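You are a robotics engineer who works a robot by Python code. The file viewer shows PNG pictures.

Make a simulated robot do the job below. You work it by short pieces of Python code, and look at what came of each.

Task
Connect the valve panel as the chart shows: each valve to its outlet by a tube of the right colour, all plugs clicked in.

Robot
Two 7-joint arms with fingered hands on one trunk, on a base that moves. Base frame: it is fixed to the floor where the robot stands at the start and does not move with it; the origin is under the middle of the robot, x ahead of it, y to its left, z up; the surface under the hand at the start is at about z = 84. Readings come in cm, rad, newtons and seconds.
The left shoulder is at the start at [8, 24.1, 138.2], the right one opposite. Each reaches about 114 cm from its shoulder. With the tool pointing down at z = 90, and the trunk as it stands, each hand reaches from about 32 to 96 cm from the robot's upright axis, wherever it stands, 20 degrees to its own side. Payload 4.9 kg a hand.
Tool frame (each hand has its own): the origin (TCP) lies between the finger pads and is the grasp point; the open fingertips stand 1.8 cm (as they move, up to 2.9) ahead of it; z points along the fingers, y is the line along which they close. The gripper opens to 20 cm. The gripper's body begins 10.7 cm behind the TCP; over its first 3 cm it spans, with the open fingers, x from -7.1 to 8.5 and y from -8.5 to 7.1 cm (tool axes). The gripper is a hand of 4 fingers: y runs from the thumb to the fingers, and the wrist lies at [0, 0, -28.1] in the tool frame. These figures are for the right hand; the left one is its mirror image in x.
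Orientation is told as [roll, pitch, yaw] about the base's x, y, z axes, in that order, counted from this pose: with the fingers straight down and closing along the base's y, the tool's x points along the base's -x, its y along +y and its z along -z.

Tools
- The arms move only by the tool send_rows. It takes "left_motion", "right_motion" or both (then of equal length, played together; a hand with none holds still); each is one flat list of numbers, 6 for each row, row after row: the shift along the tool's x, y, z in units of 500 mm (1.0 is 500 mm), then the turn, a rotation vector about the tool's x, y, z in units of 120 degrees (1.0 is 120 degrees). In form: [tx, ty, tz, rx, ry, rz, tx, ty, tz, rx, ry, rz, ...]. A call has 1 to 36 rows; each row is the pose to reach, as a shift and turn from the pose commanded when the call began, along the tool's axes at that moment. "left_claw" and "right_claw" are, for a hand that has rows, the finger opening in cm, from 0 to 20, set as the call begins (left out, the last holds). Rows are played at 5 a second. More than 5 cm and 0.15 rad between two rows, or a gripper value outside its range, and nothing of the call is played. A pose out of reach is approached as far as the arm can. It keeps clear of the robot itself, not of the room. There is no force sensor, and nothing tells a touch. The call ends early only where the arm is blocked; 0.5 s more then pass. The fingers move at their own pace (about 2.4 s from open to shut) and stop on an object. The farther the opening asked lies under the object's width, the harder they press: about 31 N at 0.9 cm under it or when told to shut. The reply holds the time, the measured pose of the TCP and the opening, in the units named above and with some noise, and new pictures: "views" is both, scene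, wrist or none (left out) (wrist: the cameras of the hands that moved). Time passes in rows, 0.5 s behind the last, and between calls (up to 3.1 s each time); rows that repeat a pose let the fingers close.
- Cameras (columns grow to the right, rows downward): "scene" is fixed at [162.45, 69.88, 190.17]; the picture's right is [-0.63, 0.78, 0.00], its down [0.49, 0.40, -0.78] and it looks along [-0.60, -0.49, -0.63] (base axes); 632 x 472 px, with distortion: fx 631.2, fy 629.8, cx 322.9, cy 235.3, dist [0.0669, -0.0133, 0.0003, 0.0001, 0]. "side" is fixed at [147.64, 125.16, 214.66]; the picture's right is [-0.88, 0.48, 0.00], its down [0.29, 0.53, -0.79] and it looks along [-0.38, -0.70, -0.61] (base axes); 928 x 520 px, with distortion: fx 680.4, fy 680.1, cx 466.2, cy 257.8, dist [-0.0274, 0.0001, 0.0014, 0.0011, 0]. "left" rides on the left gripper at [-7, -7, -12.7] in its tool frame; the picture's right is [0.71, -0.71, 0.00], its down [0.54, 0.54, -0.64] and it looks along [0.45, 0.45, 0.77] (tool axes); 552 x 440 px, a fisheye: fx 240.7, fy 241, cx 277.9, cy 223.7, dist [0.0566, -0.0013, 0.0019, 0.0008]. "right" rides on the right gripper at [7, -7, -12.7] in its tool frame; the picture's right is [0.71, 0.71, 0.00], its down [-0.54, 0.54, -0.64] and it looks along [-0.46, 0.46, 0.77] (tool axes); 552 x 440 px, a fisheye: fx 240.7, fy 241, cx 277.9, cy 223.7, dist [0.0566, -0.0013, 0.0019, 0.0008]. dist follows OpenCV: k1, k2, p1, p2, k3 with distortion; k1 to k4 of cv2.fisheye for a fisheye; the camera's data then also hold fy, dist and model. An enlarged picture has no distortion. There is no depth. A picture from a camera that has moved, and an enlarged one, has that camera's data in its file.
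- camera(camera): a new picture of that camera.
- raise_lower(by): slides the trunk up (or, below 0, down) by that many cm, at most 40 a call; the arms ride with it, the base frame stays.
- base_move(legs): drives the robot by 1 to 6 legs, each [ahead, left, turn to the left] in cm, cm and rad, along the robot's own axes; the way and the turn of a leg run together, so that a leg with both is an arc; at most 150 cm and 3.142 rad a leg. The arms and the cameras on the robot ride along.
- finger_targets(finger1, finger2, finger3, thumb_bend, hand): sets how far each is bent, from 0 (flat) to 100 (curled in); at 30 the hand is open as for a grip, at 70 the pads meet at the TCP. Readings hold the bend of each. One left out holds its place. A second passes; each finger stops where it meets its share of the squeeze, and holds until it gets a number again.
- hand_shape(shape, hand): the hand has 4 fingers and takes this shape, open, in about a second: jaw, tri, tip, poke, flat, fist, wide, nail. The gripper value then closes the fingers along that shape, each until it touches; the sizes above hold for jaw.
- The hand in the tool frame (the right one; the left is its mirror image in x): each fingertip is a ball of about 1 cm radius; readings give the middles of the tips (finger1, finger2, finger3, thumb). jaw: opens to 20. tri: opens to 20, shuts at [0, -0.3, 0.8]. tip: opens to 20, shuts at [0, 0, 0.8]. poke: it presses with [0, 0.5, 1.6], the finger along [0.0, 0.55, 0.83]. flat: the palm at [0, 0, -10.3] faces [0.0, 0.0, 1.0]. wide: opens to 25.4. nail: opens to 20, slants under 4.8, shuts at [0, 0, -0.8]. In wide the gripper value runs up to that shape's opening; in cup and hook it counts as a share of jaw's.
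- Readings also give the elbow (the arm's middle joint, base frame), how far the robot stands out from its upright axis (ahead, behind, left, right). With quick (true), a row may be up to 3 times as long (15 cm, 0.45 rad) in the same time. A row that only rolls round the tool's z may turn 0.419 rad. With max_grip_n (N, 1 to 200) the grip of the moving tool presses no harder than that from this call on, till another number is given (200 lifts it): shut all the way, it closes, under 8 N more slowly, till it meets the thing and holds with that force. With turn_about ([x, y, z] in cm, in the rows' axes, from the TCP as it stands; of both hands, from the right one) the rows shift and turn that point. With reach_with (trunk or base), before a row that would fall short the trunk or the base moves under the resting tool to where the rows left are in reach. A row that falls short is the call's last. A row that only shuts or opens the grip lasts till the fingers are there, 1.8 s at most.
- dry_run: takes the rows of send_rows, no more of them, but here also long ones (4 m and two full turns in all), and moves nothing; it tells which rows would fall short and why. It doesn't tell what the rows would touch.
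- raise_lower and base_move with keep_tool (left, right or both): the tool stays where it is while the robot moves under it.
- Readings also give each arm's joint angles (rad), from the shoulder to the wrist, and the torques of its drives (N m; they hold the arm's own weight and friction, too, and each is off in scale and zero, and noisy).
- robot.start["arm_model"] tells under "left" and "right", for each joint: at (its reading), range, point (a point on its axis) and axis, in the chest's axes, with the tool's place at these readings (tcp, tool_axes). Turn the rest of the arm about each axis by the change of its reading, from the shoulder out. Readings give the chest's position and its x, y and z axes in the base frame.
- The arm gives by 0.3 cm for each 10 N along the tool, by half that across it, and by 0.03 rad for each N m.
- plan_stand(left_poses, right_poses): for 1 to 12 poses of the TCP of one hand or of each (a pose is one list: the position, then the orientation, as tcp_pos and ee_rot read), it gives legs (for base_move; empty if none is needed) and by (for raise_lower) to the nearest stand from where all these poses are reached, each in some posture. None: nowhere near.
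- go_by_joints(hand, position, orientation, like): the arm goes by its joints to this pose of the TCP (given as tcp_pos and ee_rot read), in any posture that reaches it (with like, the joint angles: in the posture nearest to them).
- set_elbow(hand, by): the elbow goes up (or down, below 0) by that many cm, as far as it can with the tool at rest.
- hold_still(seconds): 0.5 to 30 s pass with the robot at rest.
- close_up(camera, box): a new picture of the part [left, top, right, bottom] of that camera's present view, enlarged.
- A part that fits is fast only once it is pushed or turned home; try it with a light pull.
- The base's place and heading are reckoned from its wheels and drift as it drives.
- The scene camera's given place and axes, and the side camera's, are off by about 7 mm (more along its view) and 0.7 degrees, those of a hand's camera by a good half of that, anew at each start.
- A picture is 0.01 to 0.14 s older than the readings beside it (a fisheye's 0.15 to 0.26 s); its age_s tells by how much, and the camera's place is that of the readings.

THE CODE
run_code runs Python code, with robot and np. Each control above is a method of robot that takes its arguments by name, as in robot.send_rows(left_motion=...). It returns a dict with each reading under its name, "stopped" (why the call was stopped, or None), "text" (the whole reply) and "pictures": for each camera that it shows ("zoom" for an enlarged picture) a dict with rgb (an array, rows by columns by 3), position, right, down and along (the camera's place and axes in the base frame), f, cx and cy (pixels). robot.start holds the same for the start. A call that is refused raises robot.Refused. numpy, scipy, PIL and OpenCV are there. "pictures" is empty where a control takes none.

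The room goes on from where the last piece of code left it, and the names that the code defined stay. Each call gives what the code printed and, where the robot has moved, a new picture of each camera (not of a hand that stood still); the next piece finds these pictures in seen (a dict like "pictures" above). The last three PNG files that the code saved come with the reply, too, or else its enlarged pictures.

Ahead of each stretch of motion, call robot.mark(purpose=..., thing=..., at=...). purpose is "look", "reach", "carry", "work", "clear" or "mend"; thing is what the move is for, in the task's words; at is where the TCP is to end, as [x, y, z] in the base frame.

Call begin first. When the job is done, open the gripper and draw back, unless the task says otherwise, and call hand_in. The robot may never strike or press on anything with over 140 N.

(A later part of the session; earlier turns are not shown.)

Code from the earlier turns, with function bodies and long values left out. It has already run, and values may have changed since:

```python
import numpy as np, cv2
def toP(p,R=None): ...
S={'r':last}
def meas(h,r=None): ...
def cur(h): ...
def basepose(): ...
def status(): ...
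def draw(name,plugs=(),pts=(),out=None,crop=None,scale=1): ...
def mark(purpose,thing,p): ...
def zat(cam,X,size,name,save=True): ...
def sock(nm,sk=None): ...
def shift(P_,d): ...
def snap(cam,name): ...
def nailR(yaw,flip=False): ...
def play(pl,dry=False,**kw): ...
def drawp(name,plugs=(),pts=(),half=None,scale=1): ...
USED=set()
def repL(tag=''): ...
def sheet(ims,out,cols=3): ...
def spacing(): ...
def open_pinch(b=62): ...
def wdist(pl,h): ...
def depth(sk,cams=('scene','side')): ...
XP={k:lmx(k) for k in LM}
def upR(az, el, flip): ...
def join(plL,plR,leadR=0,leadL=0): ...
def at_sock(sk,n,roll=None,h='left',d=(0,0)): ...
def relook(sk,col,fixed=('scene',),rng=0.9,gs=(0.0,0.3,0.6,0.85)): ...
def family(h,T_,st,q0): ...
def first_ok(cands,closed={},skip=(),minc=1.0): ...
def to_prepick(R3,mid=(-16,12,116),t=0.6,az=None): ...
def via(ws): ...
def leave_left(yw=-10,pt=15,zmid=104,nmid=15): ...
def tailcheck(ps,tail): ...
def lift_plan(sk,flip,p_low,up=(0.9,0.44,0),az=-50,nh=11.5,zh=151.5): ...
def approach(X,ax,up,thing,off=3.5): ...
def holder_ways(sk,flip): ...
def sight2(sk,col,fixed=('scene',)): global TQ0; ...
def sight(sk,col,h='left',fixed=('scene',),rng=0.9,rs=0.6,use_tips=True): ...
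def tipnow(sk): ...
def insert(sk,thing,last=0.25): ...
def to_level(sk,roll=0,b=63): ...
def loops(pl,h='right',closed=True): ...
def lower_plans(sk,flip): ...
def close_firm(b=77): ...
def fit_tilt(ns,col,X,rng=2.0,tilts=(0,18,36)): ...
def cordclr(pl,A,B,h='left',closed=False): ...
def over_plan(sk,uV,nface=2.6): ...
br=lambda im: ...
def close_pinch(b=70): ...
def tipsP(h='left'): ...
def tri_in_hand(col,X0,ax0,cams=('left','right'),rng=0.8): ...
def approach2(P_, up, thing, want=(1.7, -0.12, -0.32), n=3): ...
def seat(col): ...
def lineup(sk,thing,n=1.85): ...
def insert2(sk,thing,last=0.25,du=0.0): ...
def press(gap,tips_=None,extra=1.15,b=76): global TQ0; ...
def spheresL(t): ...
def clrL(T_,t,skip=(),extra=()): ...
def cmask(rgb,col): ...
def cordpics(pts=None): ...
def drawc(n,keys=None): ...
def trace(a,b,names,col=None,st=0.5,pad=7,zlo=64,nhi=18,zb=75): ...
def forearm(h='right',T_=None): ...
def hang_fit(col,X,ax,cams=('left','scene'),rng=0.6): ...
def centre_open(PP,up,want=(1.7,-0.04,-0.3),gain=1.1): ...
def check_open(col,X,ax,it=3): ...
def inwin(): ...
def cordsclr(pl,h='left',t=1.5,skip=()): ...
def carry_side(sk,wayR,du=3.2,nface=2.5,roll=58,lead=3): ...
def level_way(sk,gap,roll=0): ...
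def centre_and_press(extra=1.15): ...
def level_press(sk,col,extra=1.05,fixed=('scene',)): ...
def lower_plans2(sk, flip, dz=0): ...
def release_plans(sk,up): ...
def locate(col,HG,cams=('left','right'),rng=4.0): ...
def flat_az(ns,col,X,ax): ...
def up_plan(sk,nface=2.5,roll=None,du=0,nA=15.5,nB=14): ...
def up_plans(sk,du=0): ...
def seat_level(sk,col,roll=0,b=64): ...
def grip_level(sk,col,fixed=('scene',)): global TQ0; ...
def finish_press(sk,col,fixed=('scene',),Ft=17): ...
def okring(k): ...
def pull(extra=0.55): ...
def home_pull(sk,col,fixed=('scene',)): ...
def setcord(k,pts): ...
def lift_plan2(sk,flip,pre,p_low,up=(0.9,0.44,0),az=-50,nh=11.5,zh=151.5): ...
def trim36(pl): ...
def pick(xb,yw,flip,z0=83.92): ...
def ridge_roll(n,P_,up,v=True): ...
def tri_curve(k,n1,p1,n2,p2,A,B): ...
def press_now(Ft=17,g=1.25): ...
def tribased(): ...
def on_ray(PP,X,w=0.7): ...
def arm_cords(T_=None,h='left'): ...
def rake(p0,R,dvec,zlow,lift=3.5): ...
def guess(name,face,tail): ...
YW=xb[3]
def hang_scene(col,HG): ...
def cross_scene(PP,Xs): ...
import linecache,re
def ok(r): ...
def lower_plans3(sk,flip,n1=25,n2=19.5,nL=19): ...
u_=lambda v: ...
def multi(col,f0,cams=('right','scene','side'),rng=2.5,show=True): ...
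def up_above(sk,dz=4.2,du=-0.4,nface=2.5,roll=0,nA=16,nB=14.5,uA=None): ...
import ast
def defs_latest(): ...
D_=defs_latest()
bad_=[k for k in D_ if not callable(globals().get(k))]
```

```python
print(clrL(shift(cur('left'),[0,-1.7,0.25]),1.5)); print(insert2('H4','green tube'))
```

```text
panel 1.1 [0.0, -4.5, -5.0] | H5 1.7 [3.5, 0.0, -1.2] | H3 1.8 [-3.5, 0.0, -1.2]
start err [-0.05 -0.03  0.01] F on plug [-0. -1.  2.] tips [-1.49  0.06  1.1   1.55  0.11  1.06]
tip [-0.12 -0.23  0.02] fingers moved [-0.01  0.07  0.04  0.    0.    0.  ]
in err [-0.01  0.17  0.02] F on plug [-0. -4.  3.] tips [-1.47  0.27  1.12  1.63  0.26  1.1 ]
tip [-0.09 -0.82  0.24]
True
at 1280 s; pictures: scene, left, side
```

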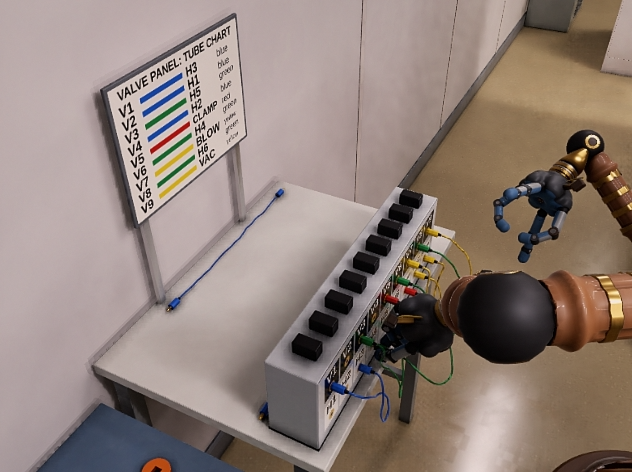

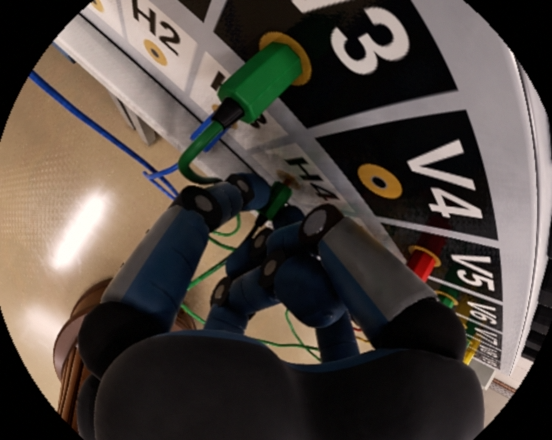

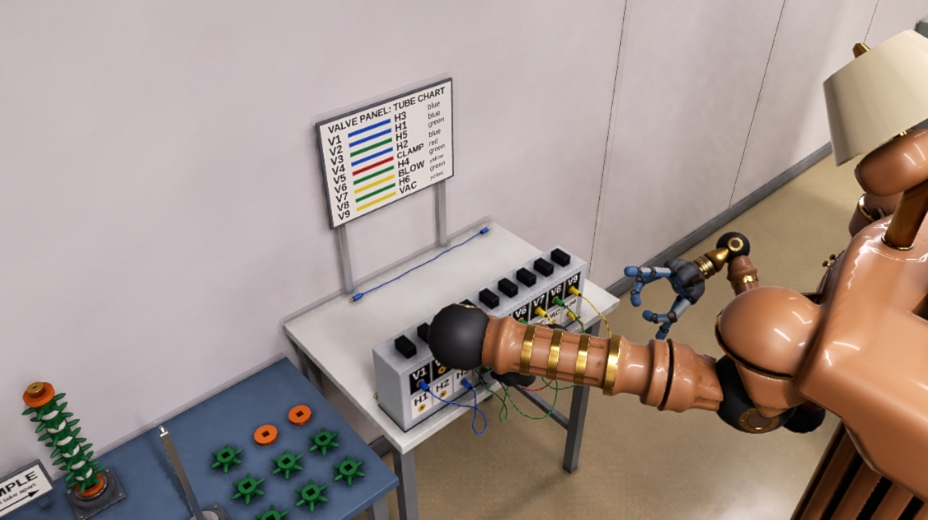

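```python
ims=relook('H4','g',gs=(0.6,0.85,1.1)); sheet(ims,'b',2); repL(); print(spacing())
```

```text
gap 0.62 axis(u,z) [6.  4.7] 140 grip point [-0.28  2.4  -0.15] tips [ 1.26  2.43  0.3  -1.83  2.24  0.31]
 err [-0.01  0.17  0.02] F on plug [-0. -4.  3.] tips [-1.47  0.27  1.12  1.63  0.26  1.1 ]
3.1000806441123427
at 1280 s; pictures: b.png
```

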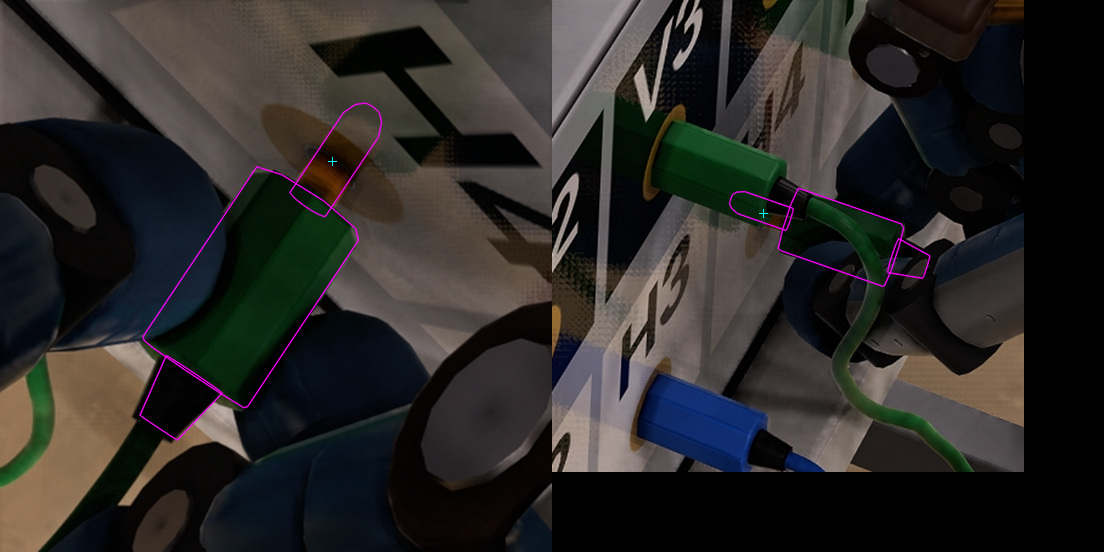

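```python
mark('work','green tube',at_sock('H4',0.0)[0])
seat_level('H4','g',roll=0,b=64)
```

```text
gap 0.60 axis(u,z) [6.7 4.5] 142 grip point [-0.31  2.38 -0.17] tips [ 1.26  2.43  0.3  -1.83  2.24  0.31]
H3 1.0 [-4.4, 0.0, -1.2] | H5 1.0 [4.4, 0.0, -1.2] | panel 1.3 [2.4, 0.0, 0.9]
H3 0.4 [-4.4, 0.0, -1.2] | H5 0.9 [4.4, 0.0, -1.2] | panel 1.7 [-2.4, 0.0, 0.9]
H3 0.3 [-4.4, 0.0, -1.2] | H5 0.9 [4.4, 0.0, -1.2] | panel 1.7 [-2.4, 0.0, 0.9]
H3 0.3 [-4.4, 0.0, -1.2] | H5 0.9 [4.4, 0.0, -1.2] | panel 1.7 [-2.4, 0.0, 0.9]
left to cords: ['V3 [(0, 0.7), (1, 0.7), (2, 0.6), (3, 0.3), (4, 0.2), (5, -0.0), (6, 0.0), (7, 0.0)] at [ 0.   2.7 -3.4]', 'V1 [(0, 1.6), (1, 1.2), (2, 1.0), (3, 0.8), (4, 0.7), (5, 0.7), (6, 0.6), (7, 0.6)] at [-4.45  0.   -1.2 ]', 'V5 [(0, -0.4), (1, -0.3), (2, -0.0), (3, 0.1), (4, 0.1), (5, 0.3), (6, 0.3), (7, 0.3)] at [ 5.75  0.   -4.5 ]']
50.0
rows 8 every row is in reach
left H3 0.7 (row 2, at [-3.5  0.  -1.2]); H5 1.2 (row 1, at [ 3.5  0.  -1.2]); panel 1.3 (row 0, at [1.5 0.  0.9])
candidate 0
bend [64.0, 100.0, 64.0, 92.0] spacing 4.76
t 1283.4 base [-13.14  72.26] -90.0 chest z 137.26
left tcp [ 6.54  3.73 88.85] err [-0.13 -0.01  0.  ] [ 0.04  0.15 -0.2 ] elbow [ 39.5   36.71 115.59] q [ 0.87  1.14 -2.48  1.9  -0.84 -1.49 -0.99] bend [64.0, 100.0, 64.0, 93.0]
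right tcp [-30.12  19.17  99.87] err [-0.12  0.17 -0.13] [0.02 0.19 0.18] elbow [-36.75  60.88  92.36] q [ 1.28 -0.05 -0.83  2.22  1.16 -1.92  0.53] bend [0.0, 71.0, 0.0, 60.0]
at 1284 s; pictures: scene, left, side, b.png
```

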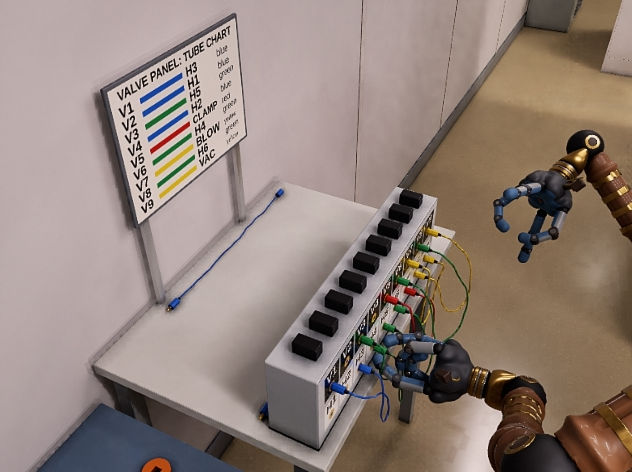

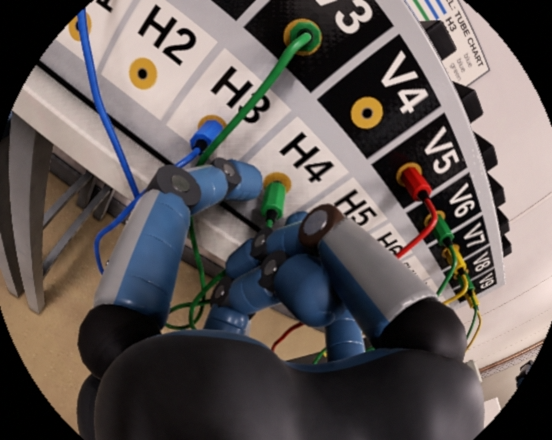

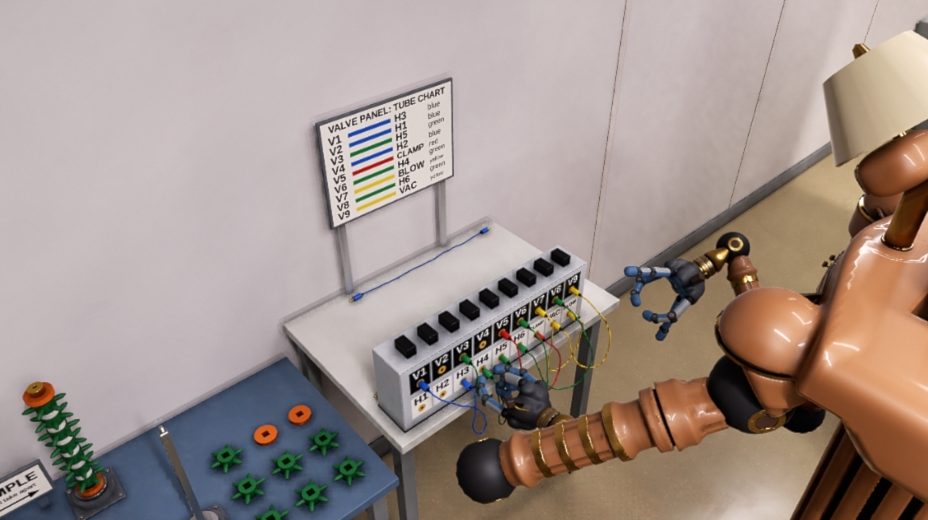

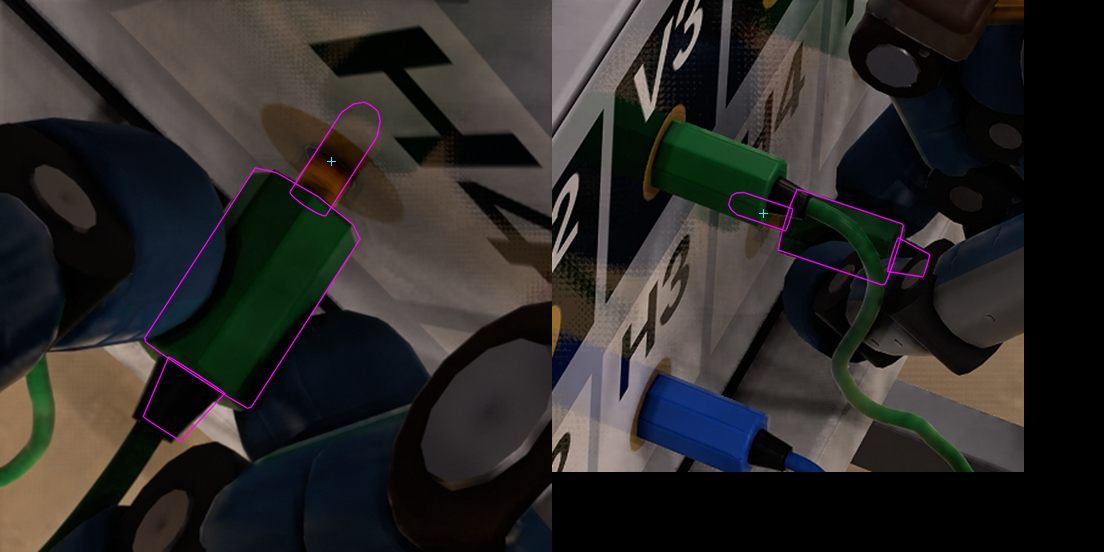

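```python
grip_level('H4','g',fixed=('side',))
```

```text
gap 0.72 axis(u,z) [-1.   5.4] 181 grip point [ 0.04  2.51 -0.26] tips [ 2.41  2.76 -0.03 -2.5   2.73 -0.06]
bend [69.0, 100.0, 69.0, 92.0] spacing 3.03
start err [ 0.03  0.33 -0.04] F on plug [ -0. -12.   0.] tips [-1.48 -0.02  0.62  1.35  0.    0.57]
e0 [-0.02 -0.13  0.06]
at 1287 s; pictures: scene, left, side, b.png
```

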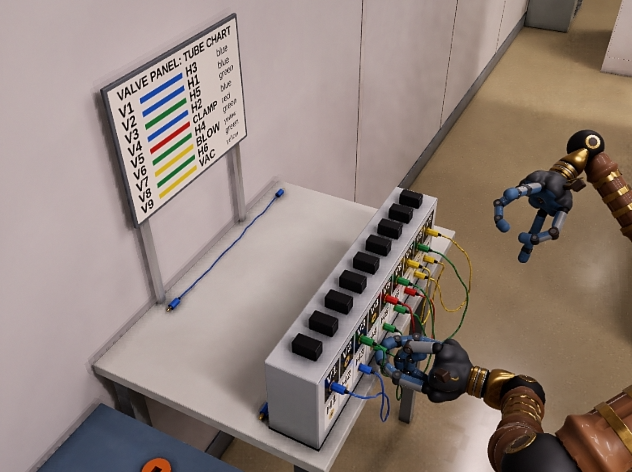

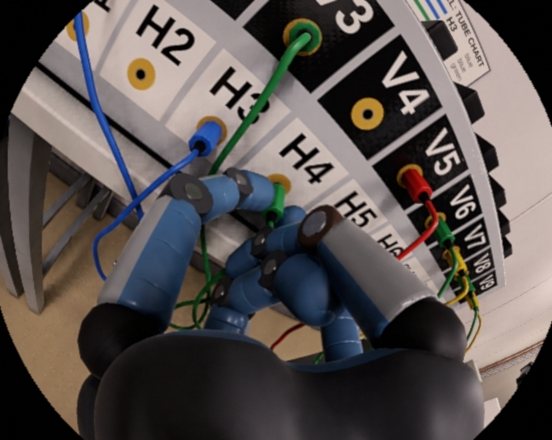

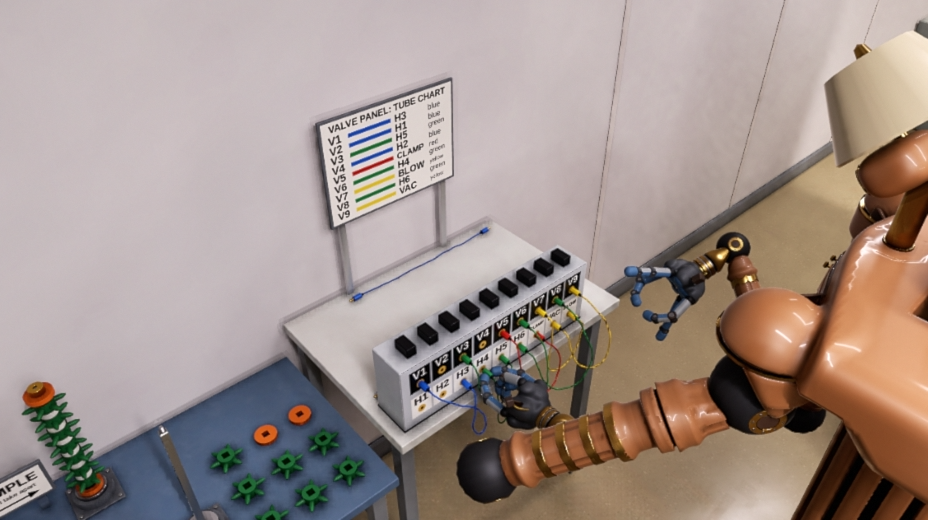

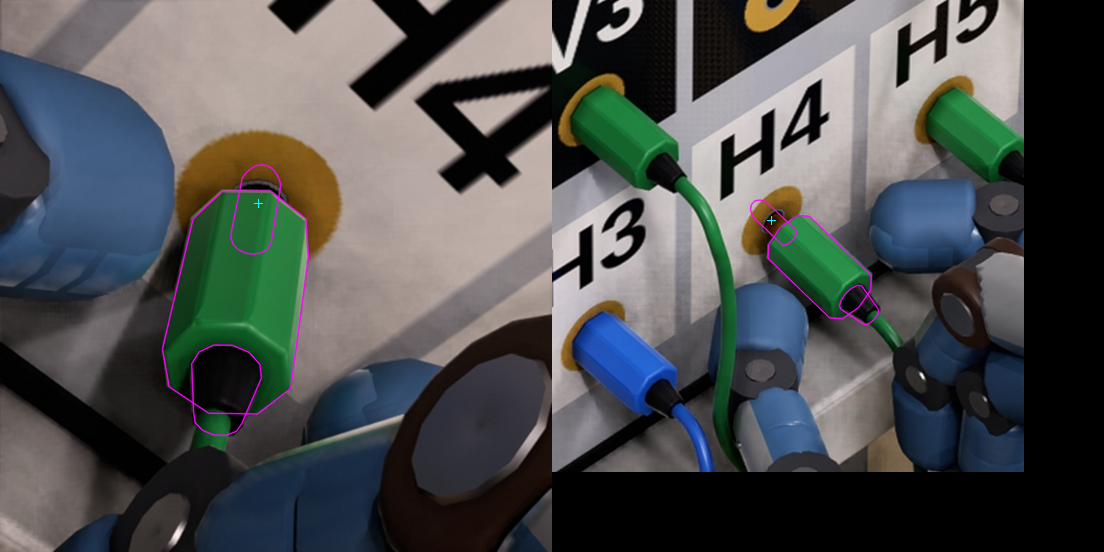

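```python
ims=relook('H4','g',gs=(0.35,0.6),fixed=('side',)); sheet(ims,'b',2)
if 0.3<S['gap']<0.8 and np.abs(S['ctr'][[0,2]]).max()<0.3: press_now()
```

```text
gap 0.69 axis(u,z) [-1.6  3.8] 114 grip point [ 0.05  2.49 -0.21] tips [ 1.44  2.75 -0.01 -1.39  2.82 -0.02]
push [-0.06 -1.04  0.26] from F 12
push err [-0.17  0.53 -0.12] F on plug [ -2. -19.   0.] tips [-1.5   0.04  0.47  1.4   0.07  0.47]
spacing 2.90
at 1288 s; pictures: scene, left, side, b.png
```

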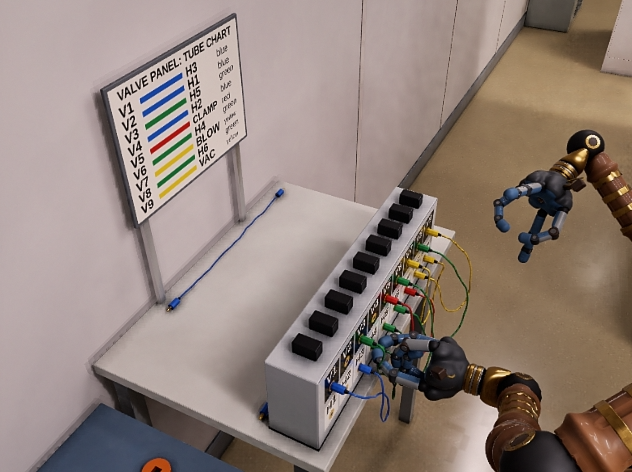

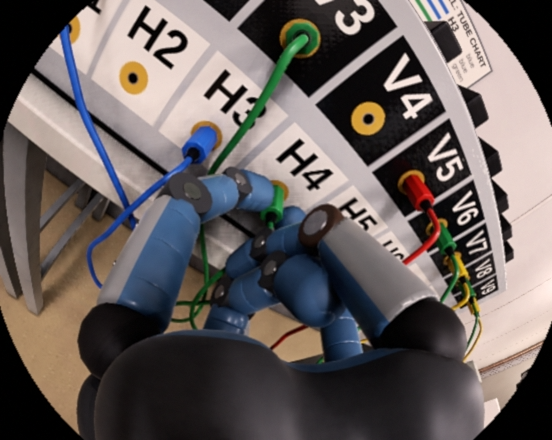

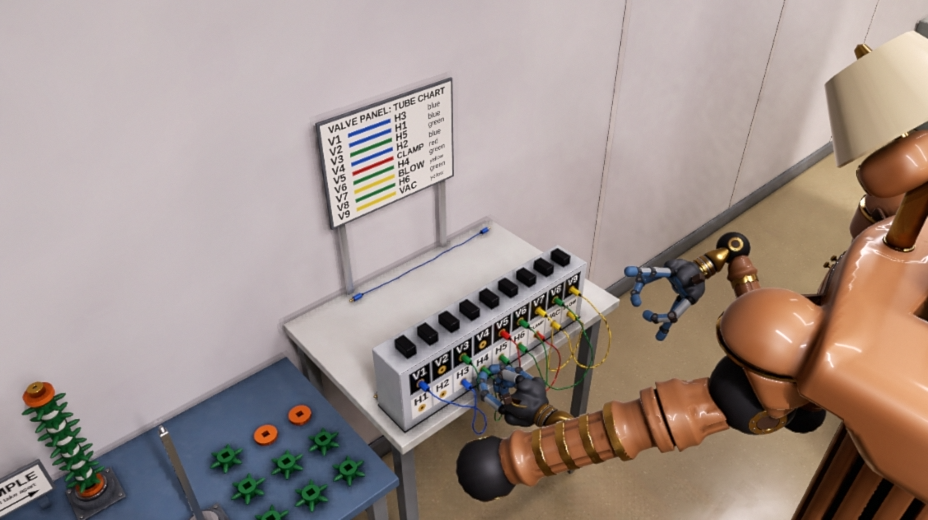

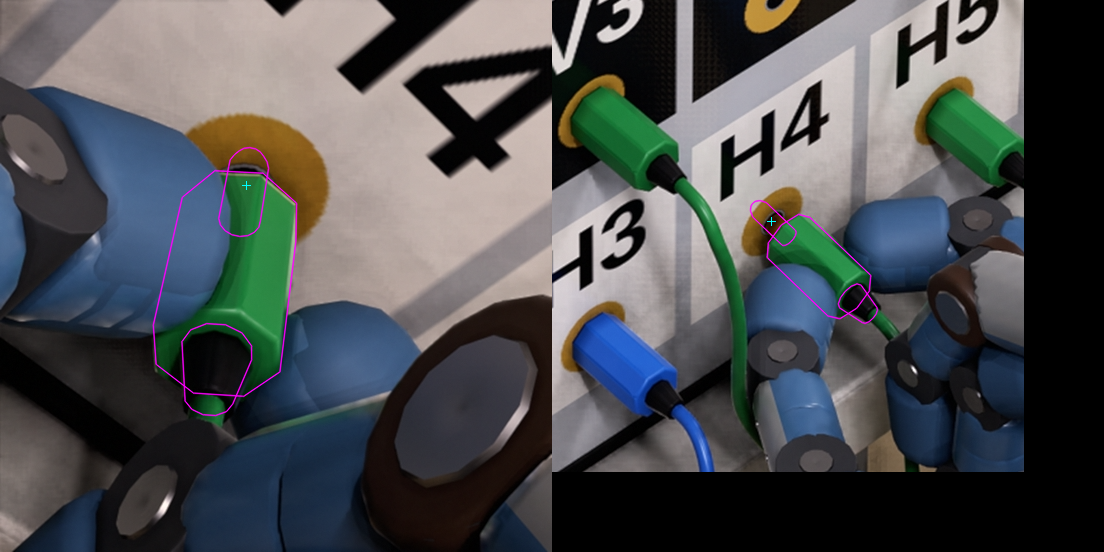

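```python
home_pull('H4','g',fixed=('side',))
```

```text
gap 0.06 axis(u,z) [0.3 2.7] 122 grip point [-0.02  1.86 -0.11] tips [ 1.4   2.16  0.14 -1.5   2.17  0.13]
 err [-0.17  0.53 -0.12] F on plug [ -2. -19.   0.] tips [-1.5   0.04  0.47  1.4   0.07  0.47]
pull 1.24 err [-0.13 -0.46  0.01] F on plug [-0.  2.  1.] tips [-1.53 -0.01  0.52  1.34  0.09  0.56]
spacing 2.87
at 1289 s; pictures: scene, side, b.png
```

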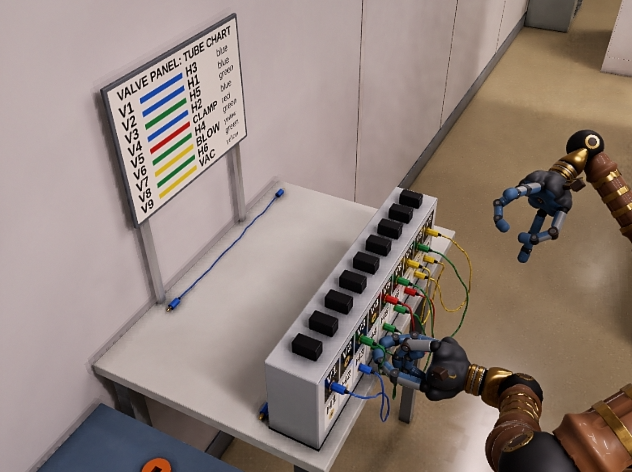

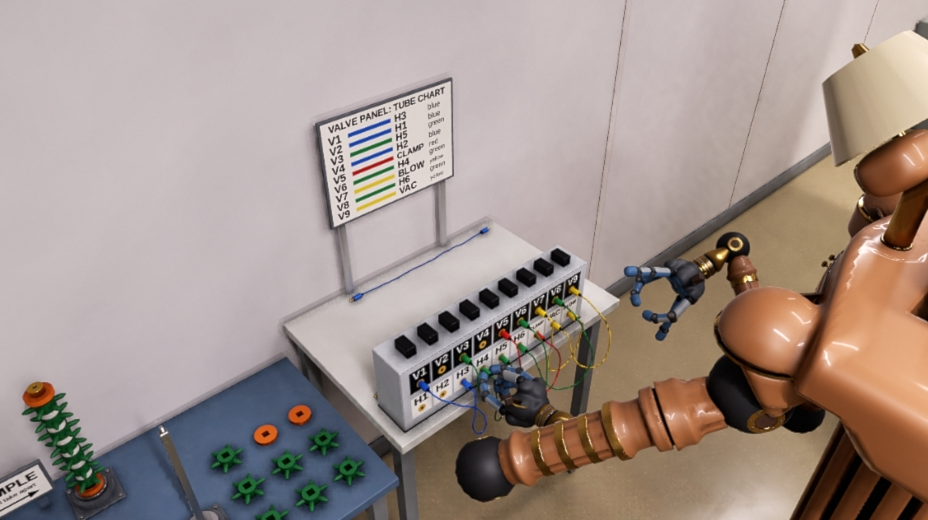

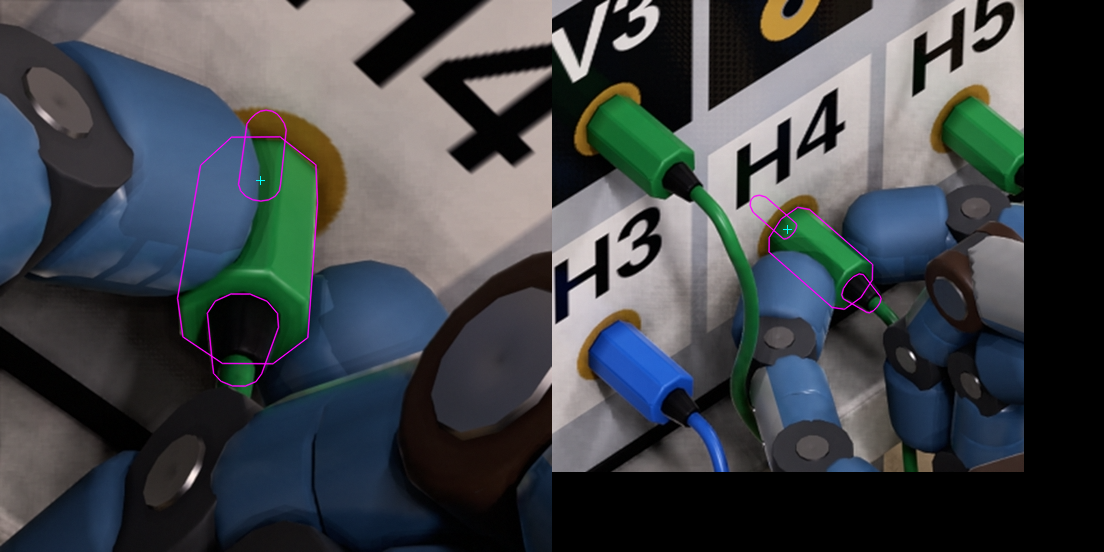

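```python
ims=depth('H4',cams=('side',))+relook('H4','g',gs=(0,0.3),fixed=('side',))[:1]; sheet(ims,'b',2)
zat('scene',sock('H4')+[0,8,-5],150,'q1',0); zat('side',sock('H4')+[0,8,-5],170,'q2',0); zat('right',sock('H4')+[0,8,-5],170,'q5',0); snap('left','q6')
sheet([br(drawp(n_,[],[])) for n_ in ('q1','q2','q5','q6')],'a',2)
print(XP, YW)
```

```text
H4 ['side gap 0.09 ax [-1.1  0.9] n41']
gap 0.08 axis(u,z) [-0.2  2.4] 105 grip point [-0.02  1.88 -0.11] tips [ 1.42  2.34  0.22 -1.45  2.31  0.13]
{'b1L': array([ 13.44, -48.48,  84.61,   0.02,   0.  ,   0.  ]), 'g2R': array([-37.91, -40.01,  84.61,  -3.12,   0.  ,  -0.  ]), 'y2L': array([ 28.13, -24.8 ,  84.61,   0.33,  -0.  ,   0.  ]), 'y2R': array([-22.02, -43.49,  84.61,  -2.84,   0.  ,   0.  ]), 'g1L': array([ 20.78, -46.21,  84.61,   0.  ,   0.  ,   0.  ]), 'y1L': array([ 27.96, -37.69,  84.61,   0.09,   0.  ,   0.  ]), 'b2R': array([-35.32, -35.3 ,  84.61,  -3.13,   0.  ,   0.  ]), 'y1R': array([-22.28, -32.79,  84.61,  -2.69,   0.  ,   0.  ]), 'rR': array([-41.55, -14.46,  84.61,   3.03,   0.  ,   0.  ]), 'b3R': array([-24.55, -13.9 ,  84.61,  -3.13,   0.  ,   0.  ]), 'g3L': array([ 20.23, -23.89,  84.61,   0.08,   0.  ,   0.  ]), 'rL': array([ 11.67, -20.88,  84.61,  -0.11,   0.  ,   0.  ]), 'b2L': array([ 18.26, -35.01,  84.61,   0.01,   0.  ,   0.  ]), 'b3L': array([ 29.07, -13.59,  84.61,   0.02,   0.  ,   0.  ]), 'g1R': array([-32.38, -43.04,  84.61,   2.89,   0.  ,  -0.  ]), 'b1R': array([-40.19, -49.45,  84.61,  -3.12,   0.  ,   0.  ]), 'g2L': array([ 15.75, -39.7 ,  84.61,   0.01,   0.  ,   0.  ]), 'g3R': array([-33.26, -28.27,  84.61,  -3.06,  -0.  ,  -0.  ]), 'bA': array([ 15.61, -34.14,  84.64,   1.06,  -0.08,  -0.03]), 'bB': array([  0.69, -33.26,  84.72,   0.75,  -0.02,   0.08])} 2.8836285006992233
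at 1289 s; pictures: b.png, a.png
```

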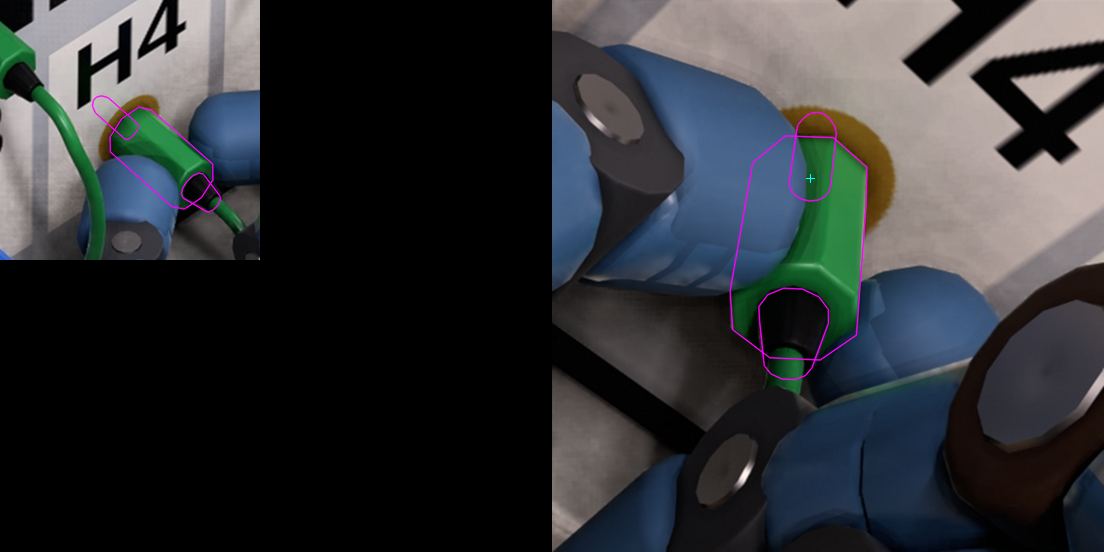

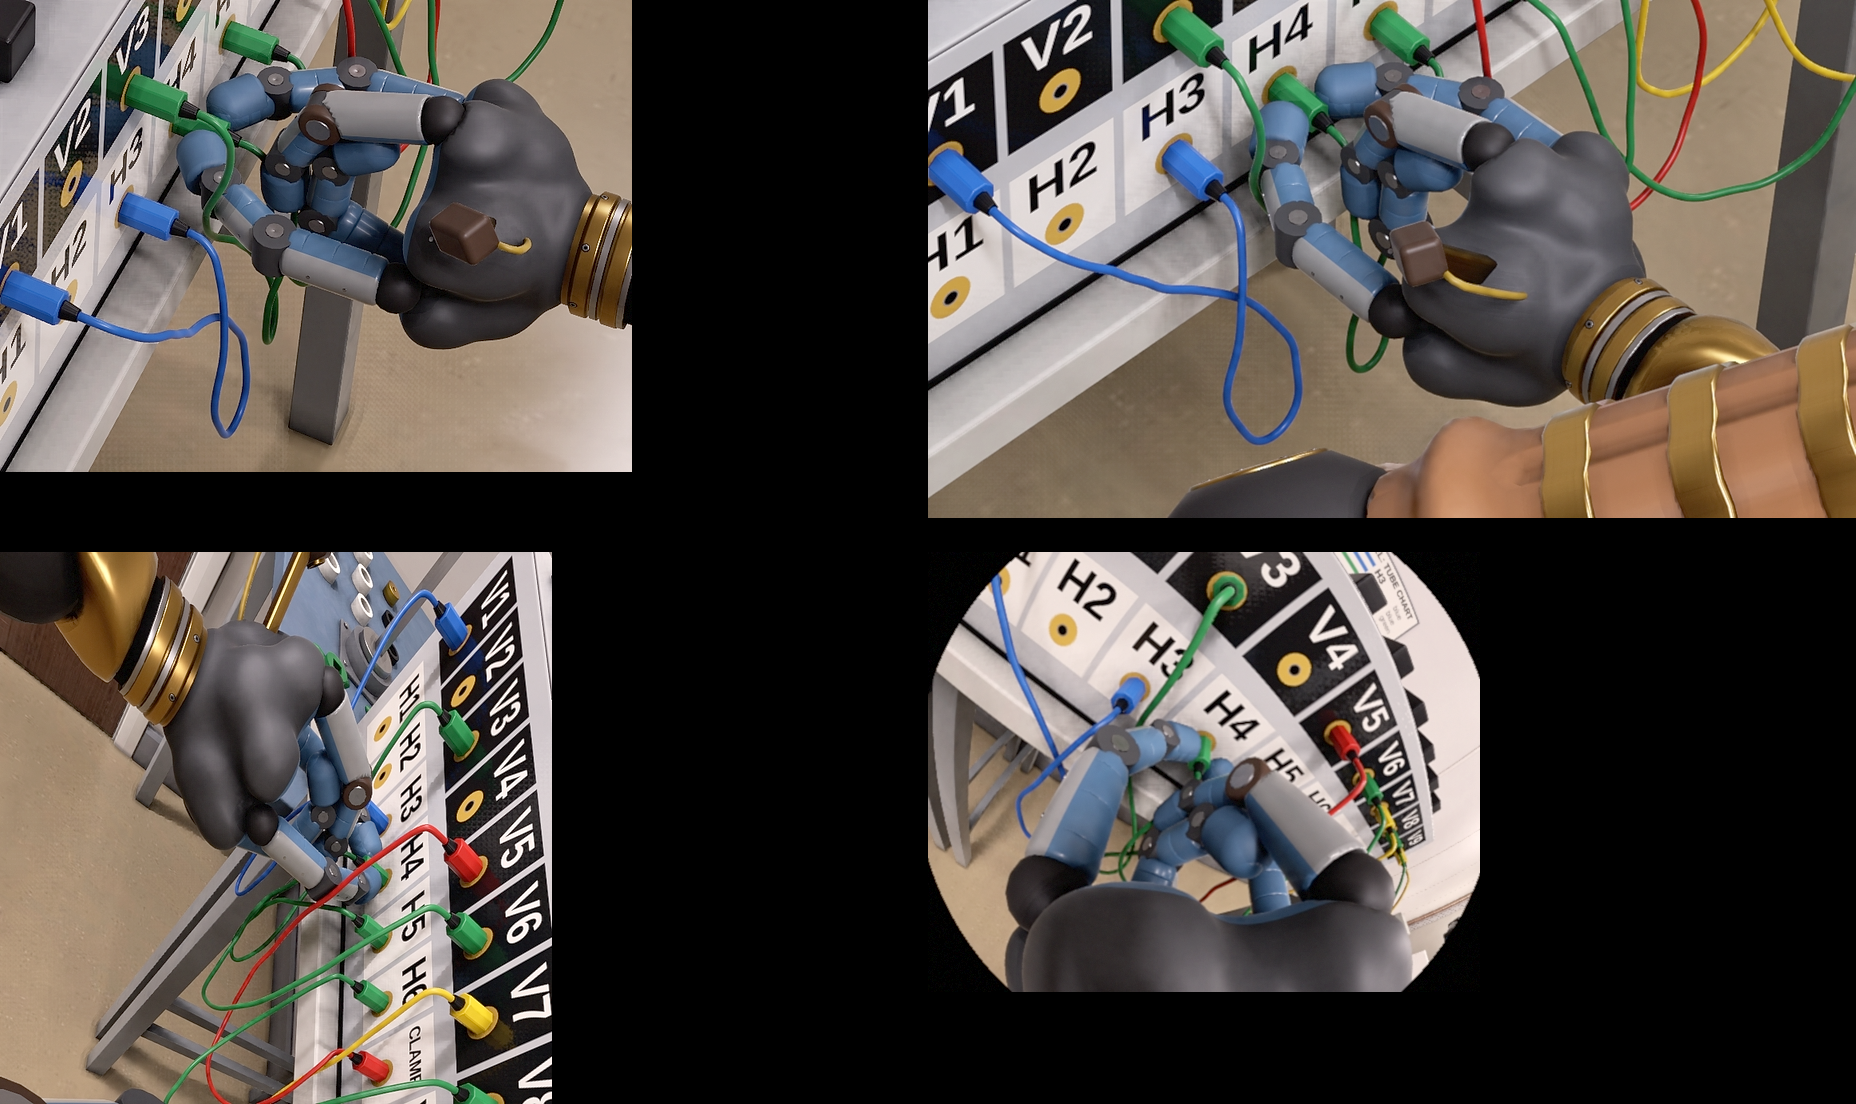

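```python
USED.add('H4')
keys_=sorted([k for k in linecache.cache if re.fullmatch(r'code\d+',k)],key=lambda k:int(k[4:]))
hits=[k for k in keys_ if any('rake(' in l and 'def ' not in l for l in linecache.cache[k][2])]; print(hits)
i0=int(hits[-2][4:])
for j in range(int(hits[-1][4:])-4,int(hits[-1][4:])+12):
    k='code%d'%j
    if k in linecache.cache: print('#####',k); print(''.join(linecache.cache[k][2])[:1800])
```

```text
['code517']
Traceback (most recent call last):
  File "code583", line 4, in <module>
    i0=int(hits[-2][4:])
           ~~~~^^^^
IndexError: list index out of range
at 1289 s; pictures: none, as the robot has not moved
```

```python
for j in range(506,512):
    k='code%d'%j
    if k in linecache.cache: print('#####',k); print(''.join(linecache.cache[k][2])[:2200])
zat('scene',XP['b1R'][:3]+[4,0,0],90,'q1',0); zat('side',XP['b1R'][:3]+[4,0,0],110,'q2',0); zat('scene',XP['b1L'][:3],90,'q3',0); zat('scene',XP['b3L'][:3],90,'q4',0)
sheet([draw('q1',[XP['b1R']]),draw('q2',[XP['b1R']]),draw('q3',[XP['b1L']]),draw('q4',[XP['b3L']])],'a',2)
```

```text
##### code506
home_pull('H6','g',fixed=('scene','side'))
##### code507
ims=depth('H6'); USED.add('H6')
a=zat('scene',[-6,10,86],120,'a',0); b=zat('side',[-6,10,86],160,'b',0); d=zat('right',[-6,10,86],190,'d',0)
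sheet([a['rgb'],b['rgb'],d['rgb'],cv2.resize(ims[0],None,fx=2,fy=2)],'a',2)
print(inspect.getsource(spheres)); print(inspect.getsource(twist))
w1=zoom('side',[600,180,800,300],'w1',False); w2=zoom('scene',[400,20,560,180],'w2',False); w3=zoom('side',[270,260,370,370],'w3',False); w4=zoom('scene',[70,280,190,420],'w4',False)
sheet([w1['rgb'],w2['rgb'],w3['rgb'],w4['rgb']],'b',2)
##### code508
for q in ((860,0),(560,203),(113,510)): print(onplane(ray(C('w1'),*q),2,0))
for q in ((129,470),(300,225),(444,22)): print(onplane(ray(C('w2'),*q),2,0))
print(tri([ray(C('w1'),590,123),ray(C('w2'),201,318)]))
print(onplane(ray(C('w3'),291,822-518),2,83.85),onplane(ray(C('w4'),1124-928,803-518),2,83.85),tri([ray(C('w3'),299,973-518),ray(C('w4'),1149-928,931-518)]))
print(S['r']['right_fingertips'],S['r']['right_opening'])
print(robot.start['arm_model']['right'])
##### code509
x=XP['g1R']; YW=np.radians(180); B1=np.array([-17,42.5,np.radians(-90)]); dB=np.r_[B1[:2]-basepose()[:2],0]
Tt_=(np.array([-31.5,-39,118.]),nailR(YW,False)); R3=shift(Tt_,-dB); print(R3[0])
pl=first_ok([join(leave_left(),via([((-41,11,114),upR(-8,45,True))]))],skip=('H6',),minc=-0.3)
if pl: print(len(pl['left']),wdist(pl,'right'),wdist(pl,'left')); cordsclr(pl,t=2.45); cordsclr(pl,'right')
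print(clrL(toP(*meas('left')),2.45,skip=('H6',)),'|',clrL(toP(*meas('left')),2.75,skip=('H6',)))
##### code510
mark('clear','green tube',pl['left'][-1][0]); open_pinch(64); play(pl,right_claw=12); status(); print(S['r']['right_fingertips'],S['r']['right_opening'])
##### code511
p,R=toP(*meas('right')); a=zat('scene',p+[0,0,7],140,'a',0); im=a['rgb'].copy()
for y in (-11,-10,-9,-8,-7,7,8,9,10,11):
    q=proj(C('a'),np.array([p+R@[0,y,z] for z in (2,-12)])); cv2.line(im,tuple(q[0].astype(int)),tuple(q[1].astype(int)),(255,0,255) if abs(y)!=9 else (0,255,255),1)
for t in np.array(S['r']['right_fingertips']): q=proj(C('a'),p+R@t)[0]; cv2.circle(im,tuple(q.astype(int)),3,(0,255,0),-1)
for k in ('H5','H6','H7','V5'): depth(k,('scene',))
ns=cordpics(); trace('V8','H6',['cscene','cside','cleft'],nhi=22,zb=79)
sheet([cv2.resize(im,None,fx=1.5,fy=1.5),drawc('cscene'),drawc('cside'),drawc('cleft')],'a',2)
at 1289 s; pictures: a.png
```

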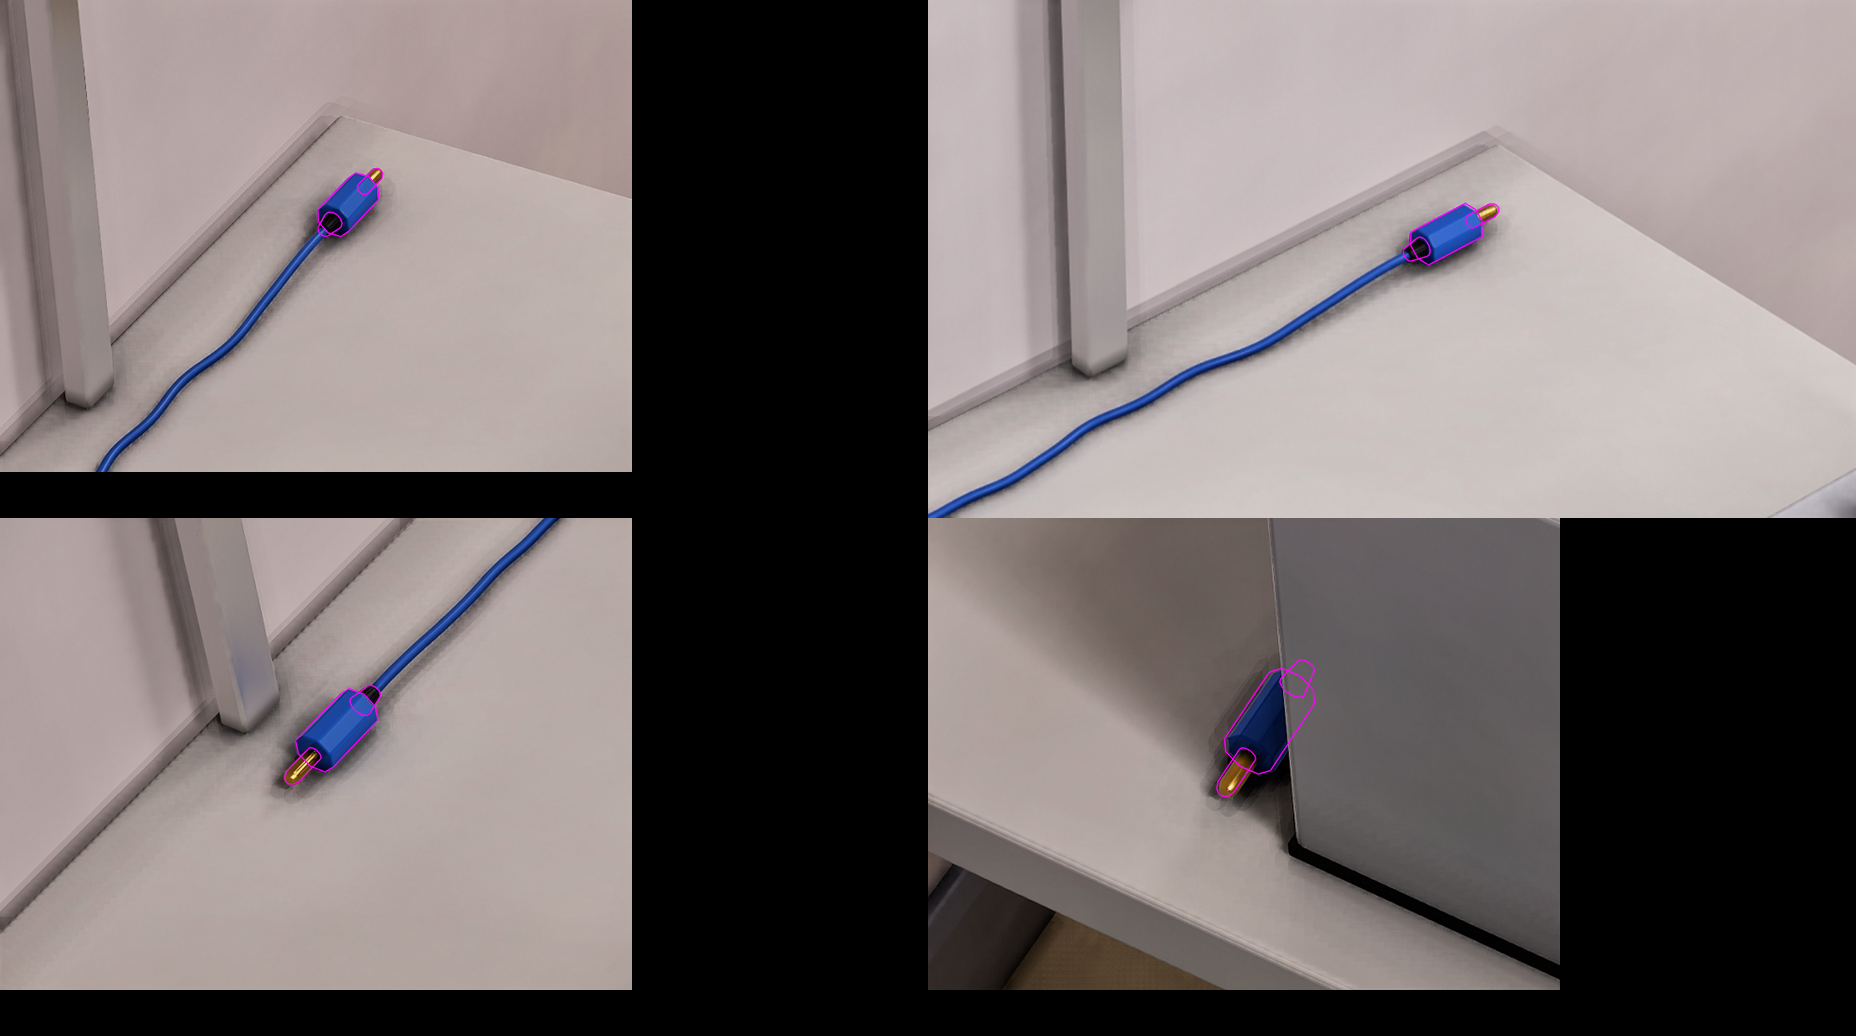

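```python
YW=np.radians(180); B1=np.array([-15,42.0,np.radians(-90)]); dB=np.r_[B1[:2]-basepose()[:2],0]
Tt_=(np.array([-38.6,-38.5,118.]),nailR(YW,False)); R3=shift(Tt_,-dB); print(R3[0])
pl=first_ok([join(leave_left(),via([((-38,11,113),upR(-8,45,True))]))],skip=('H4',),minc=-0.3)
if pl: print(len(pl['left']),wdist(pl,'right'),wdist(pl,'left')); cordsclr(pl,t=2.45); cordsclr(pl,'right')
print(clrL(toP(*meas('left')),2.45,skip=('H4',))); print([T_[0].round(1).tolist() for T_ in pl['left'][:10]])
```

```text
[-36.74  -8.27 118.  ]
rows 26 every row is in reach
left H3 0.3 (row 0, at [-4.   0.   0.9]); H5 1.0 (row 0, at [4.  0.  0.9]); panel 3.1 (row 0, at [-4.   0.   0.9])
right blocks 10.4 (row 10, at [14.6  0.  -1. ]); V9 13.4 (row 0, at [ 0.   4.5 -2.4]); panel 13.5 (row 1, at [ 0.   4.5 -2.4])
hands 32.0 (row 0)
candidate 0
26 [47. 48. 50. 53. 56. 59. 62. 66. 69. 72. 73. 73. 73. 73. 73. 73. 73. 73. 73. 73. 73. 73. 73. 73. 73. 73.] [55. 50. 46. 44. 43. 42. 42. 43. 43. 44. 45. 46. 47. 48. 49. 49. 50. 50. 49. 48. 47. 46. 45. 45. 44. 45.]
left to cords: ['V3 [(0, 1.1), (1, 1.8)] at [ 0.   2.7 -3.4]', 'V1 [(0, 1.5)] at [-4.45  0.   -1.2 ]', 'V5 [(0, 1.2)] at [ 5.15  0.   -2.9 ]']
right to cords: []
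H3 0.2 [-4.4, 0.0, -1.2] | H5 0.5 [4.4, 0.0, -1.2] | panel 0.8 [-2.4, 0.0, 0.9]
[[6.7, 5.3, 89.3], [6.8, 9.3, 89.6], [7.0, 11.9, 90.1], [7.2, 12.5, 90.7], [7.5, 13.0, 91.3], [7.7, 13.3, 91.9], [7.8, 13.6, 92.4], [8.0, 13.8, 93.0], [8.2, 14.0, 93.5], [8.4, 14.2, 94.1]]
at 1289 s; pictures: scene, side
```

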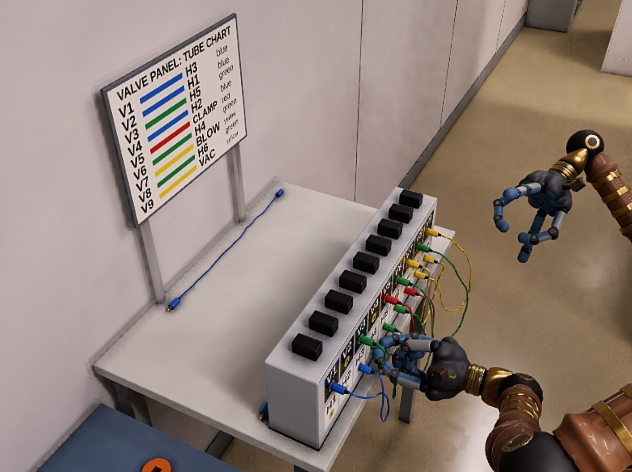

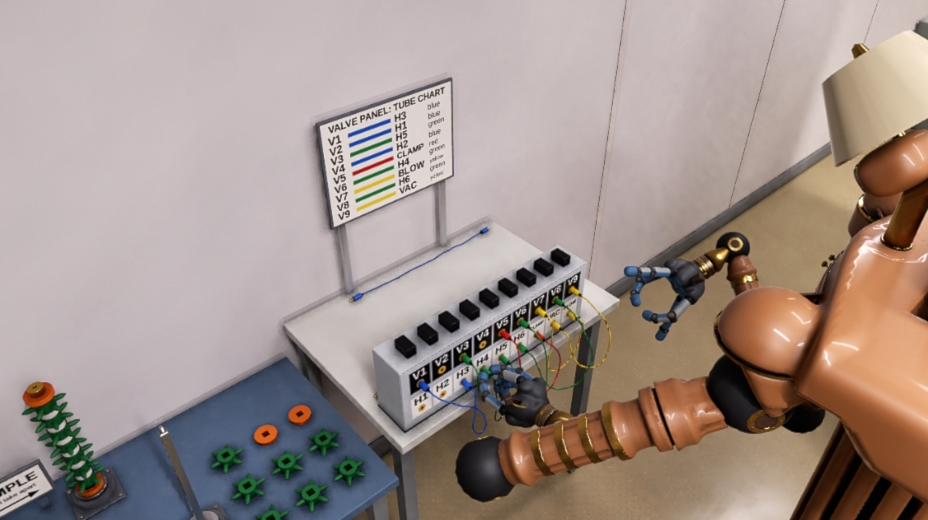

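```python
mark('clear','green tube',pl['left'][-1][0]); open_pinch(64); play(pl,right_claw=20); status(); print(S['r']['right_fingertips'],S['r']['right_opening'])
```

```text
bend [64.0, 100.0, 64.0, 92.0] spacing 5.00
t 1297.1 base [-13.13  72.26] -90.0 chest z 137.63
left tcp [ 16.72  13.34 120.84] err [-0.05  0.16 -0.16] [-0.18 -0.14 -0.1 ] elbow [ 48.91  58.62 161.33] q [ 1.53  2.16 -1.91  2.28 -0.03  0.31  1.67] bend [64.0, 100.0, 64.0, 93.0]
right tcp [-36.82  -8.1  117.83] err [-0.08  0.17 -0.17] [-0.06 -0.11  0.01] elbow [-59.32  25.07 133.89] q [ 0.61  1.45 -1.21  1.36  1.37 -1.89  0.7 ] bend [0.0, 30.0, 0.0, 30.0]
[[14.65, -0.04, -1.39], [-0.01, 11.04, 0.83], [-14.64, -0.06, -1.31], [0.01, -10.94, 0.77]] 19.93
at 1297 s; pictures: scene, right, left, side
```

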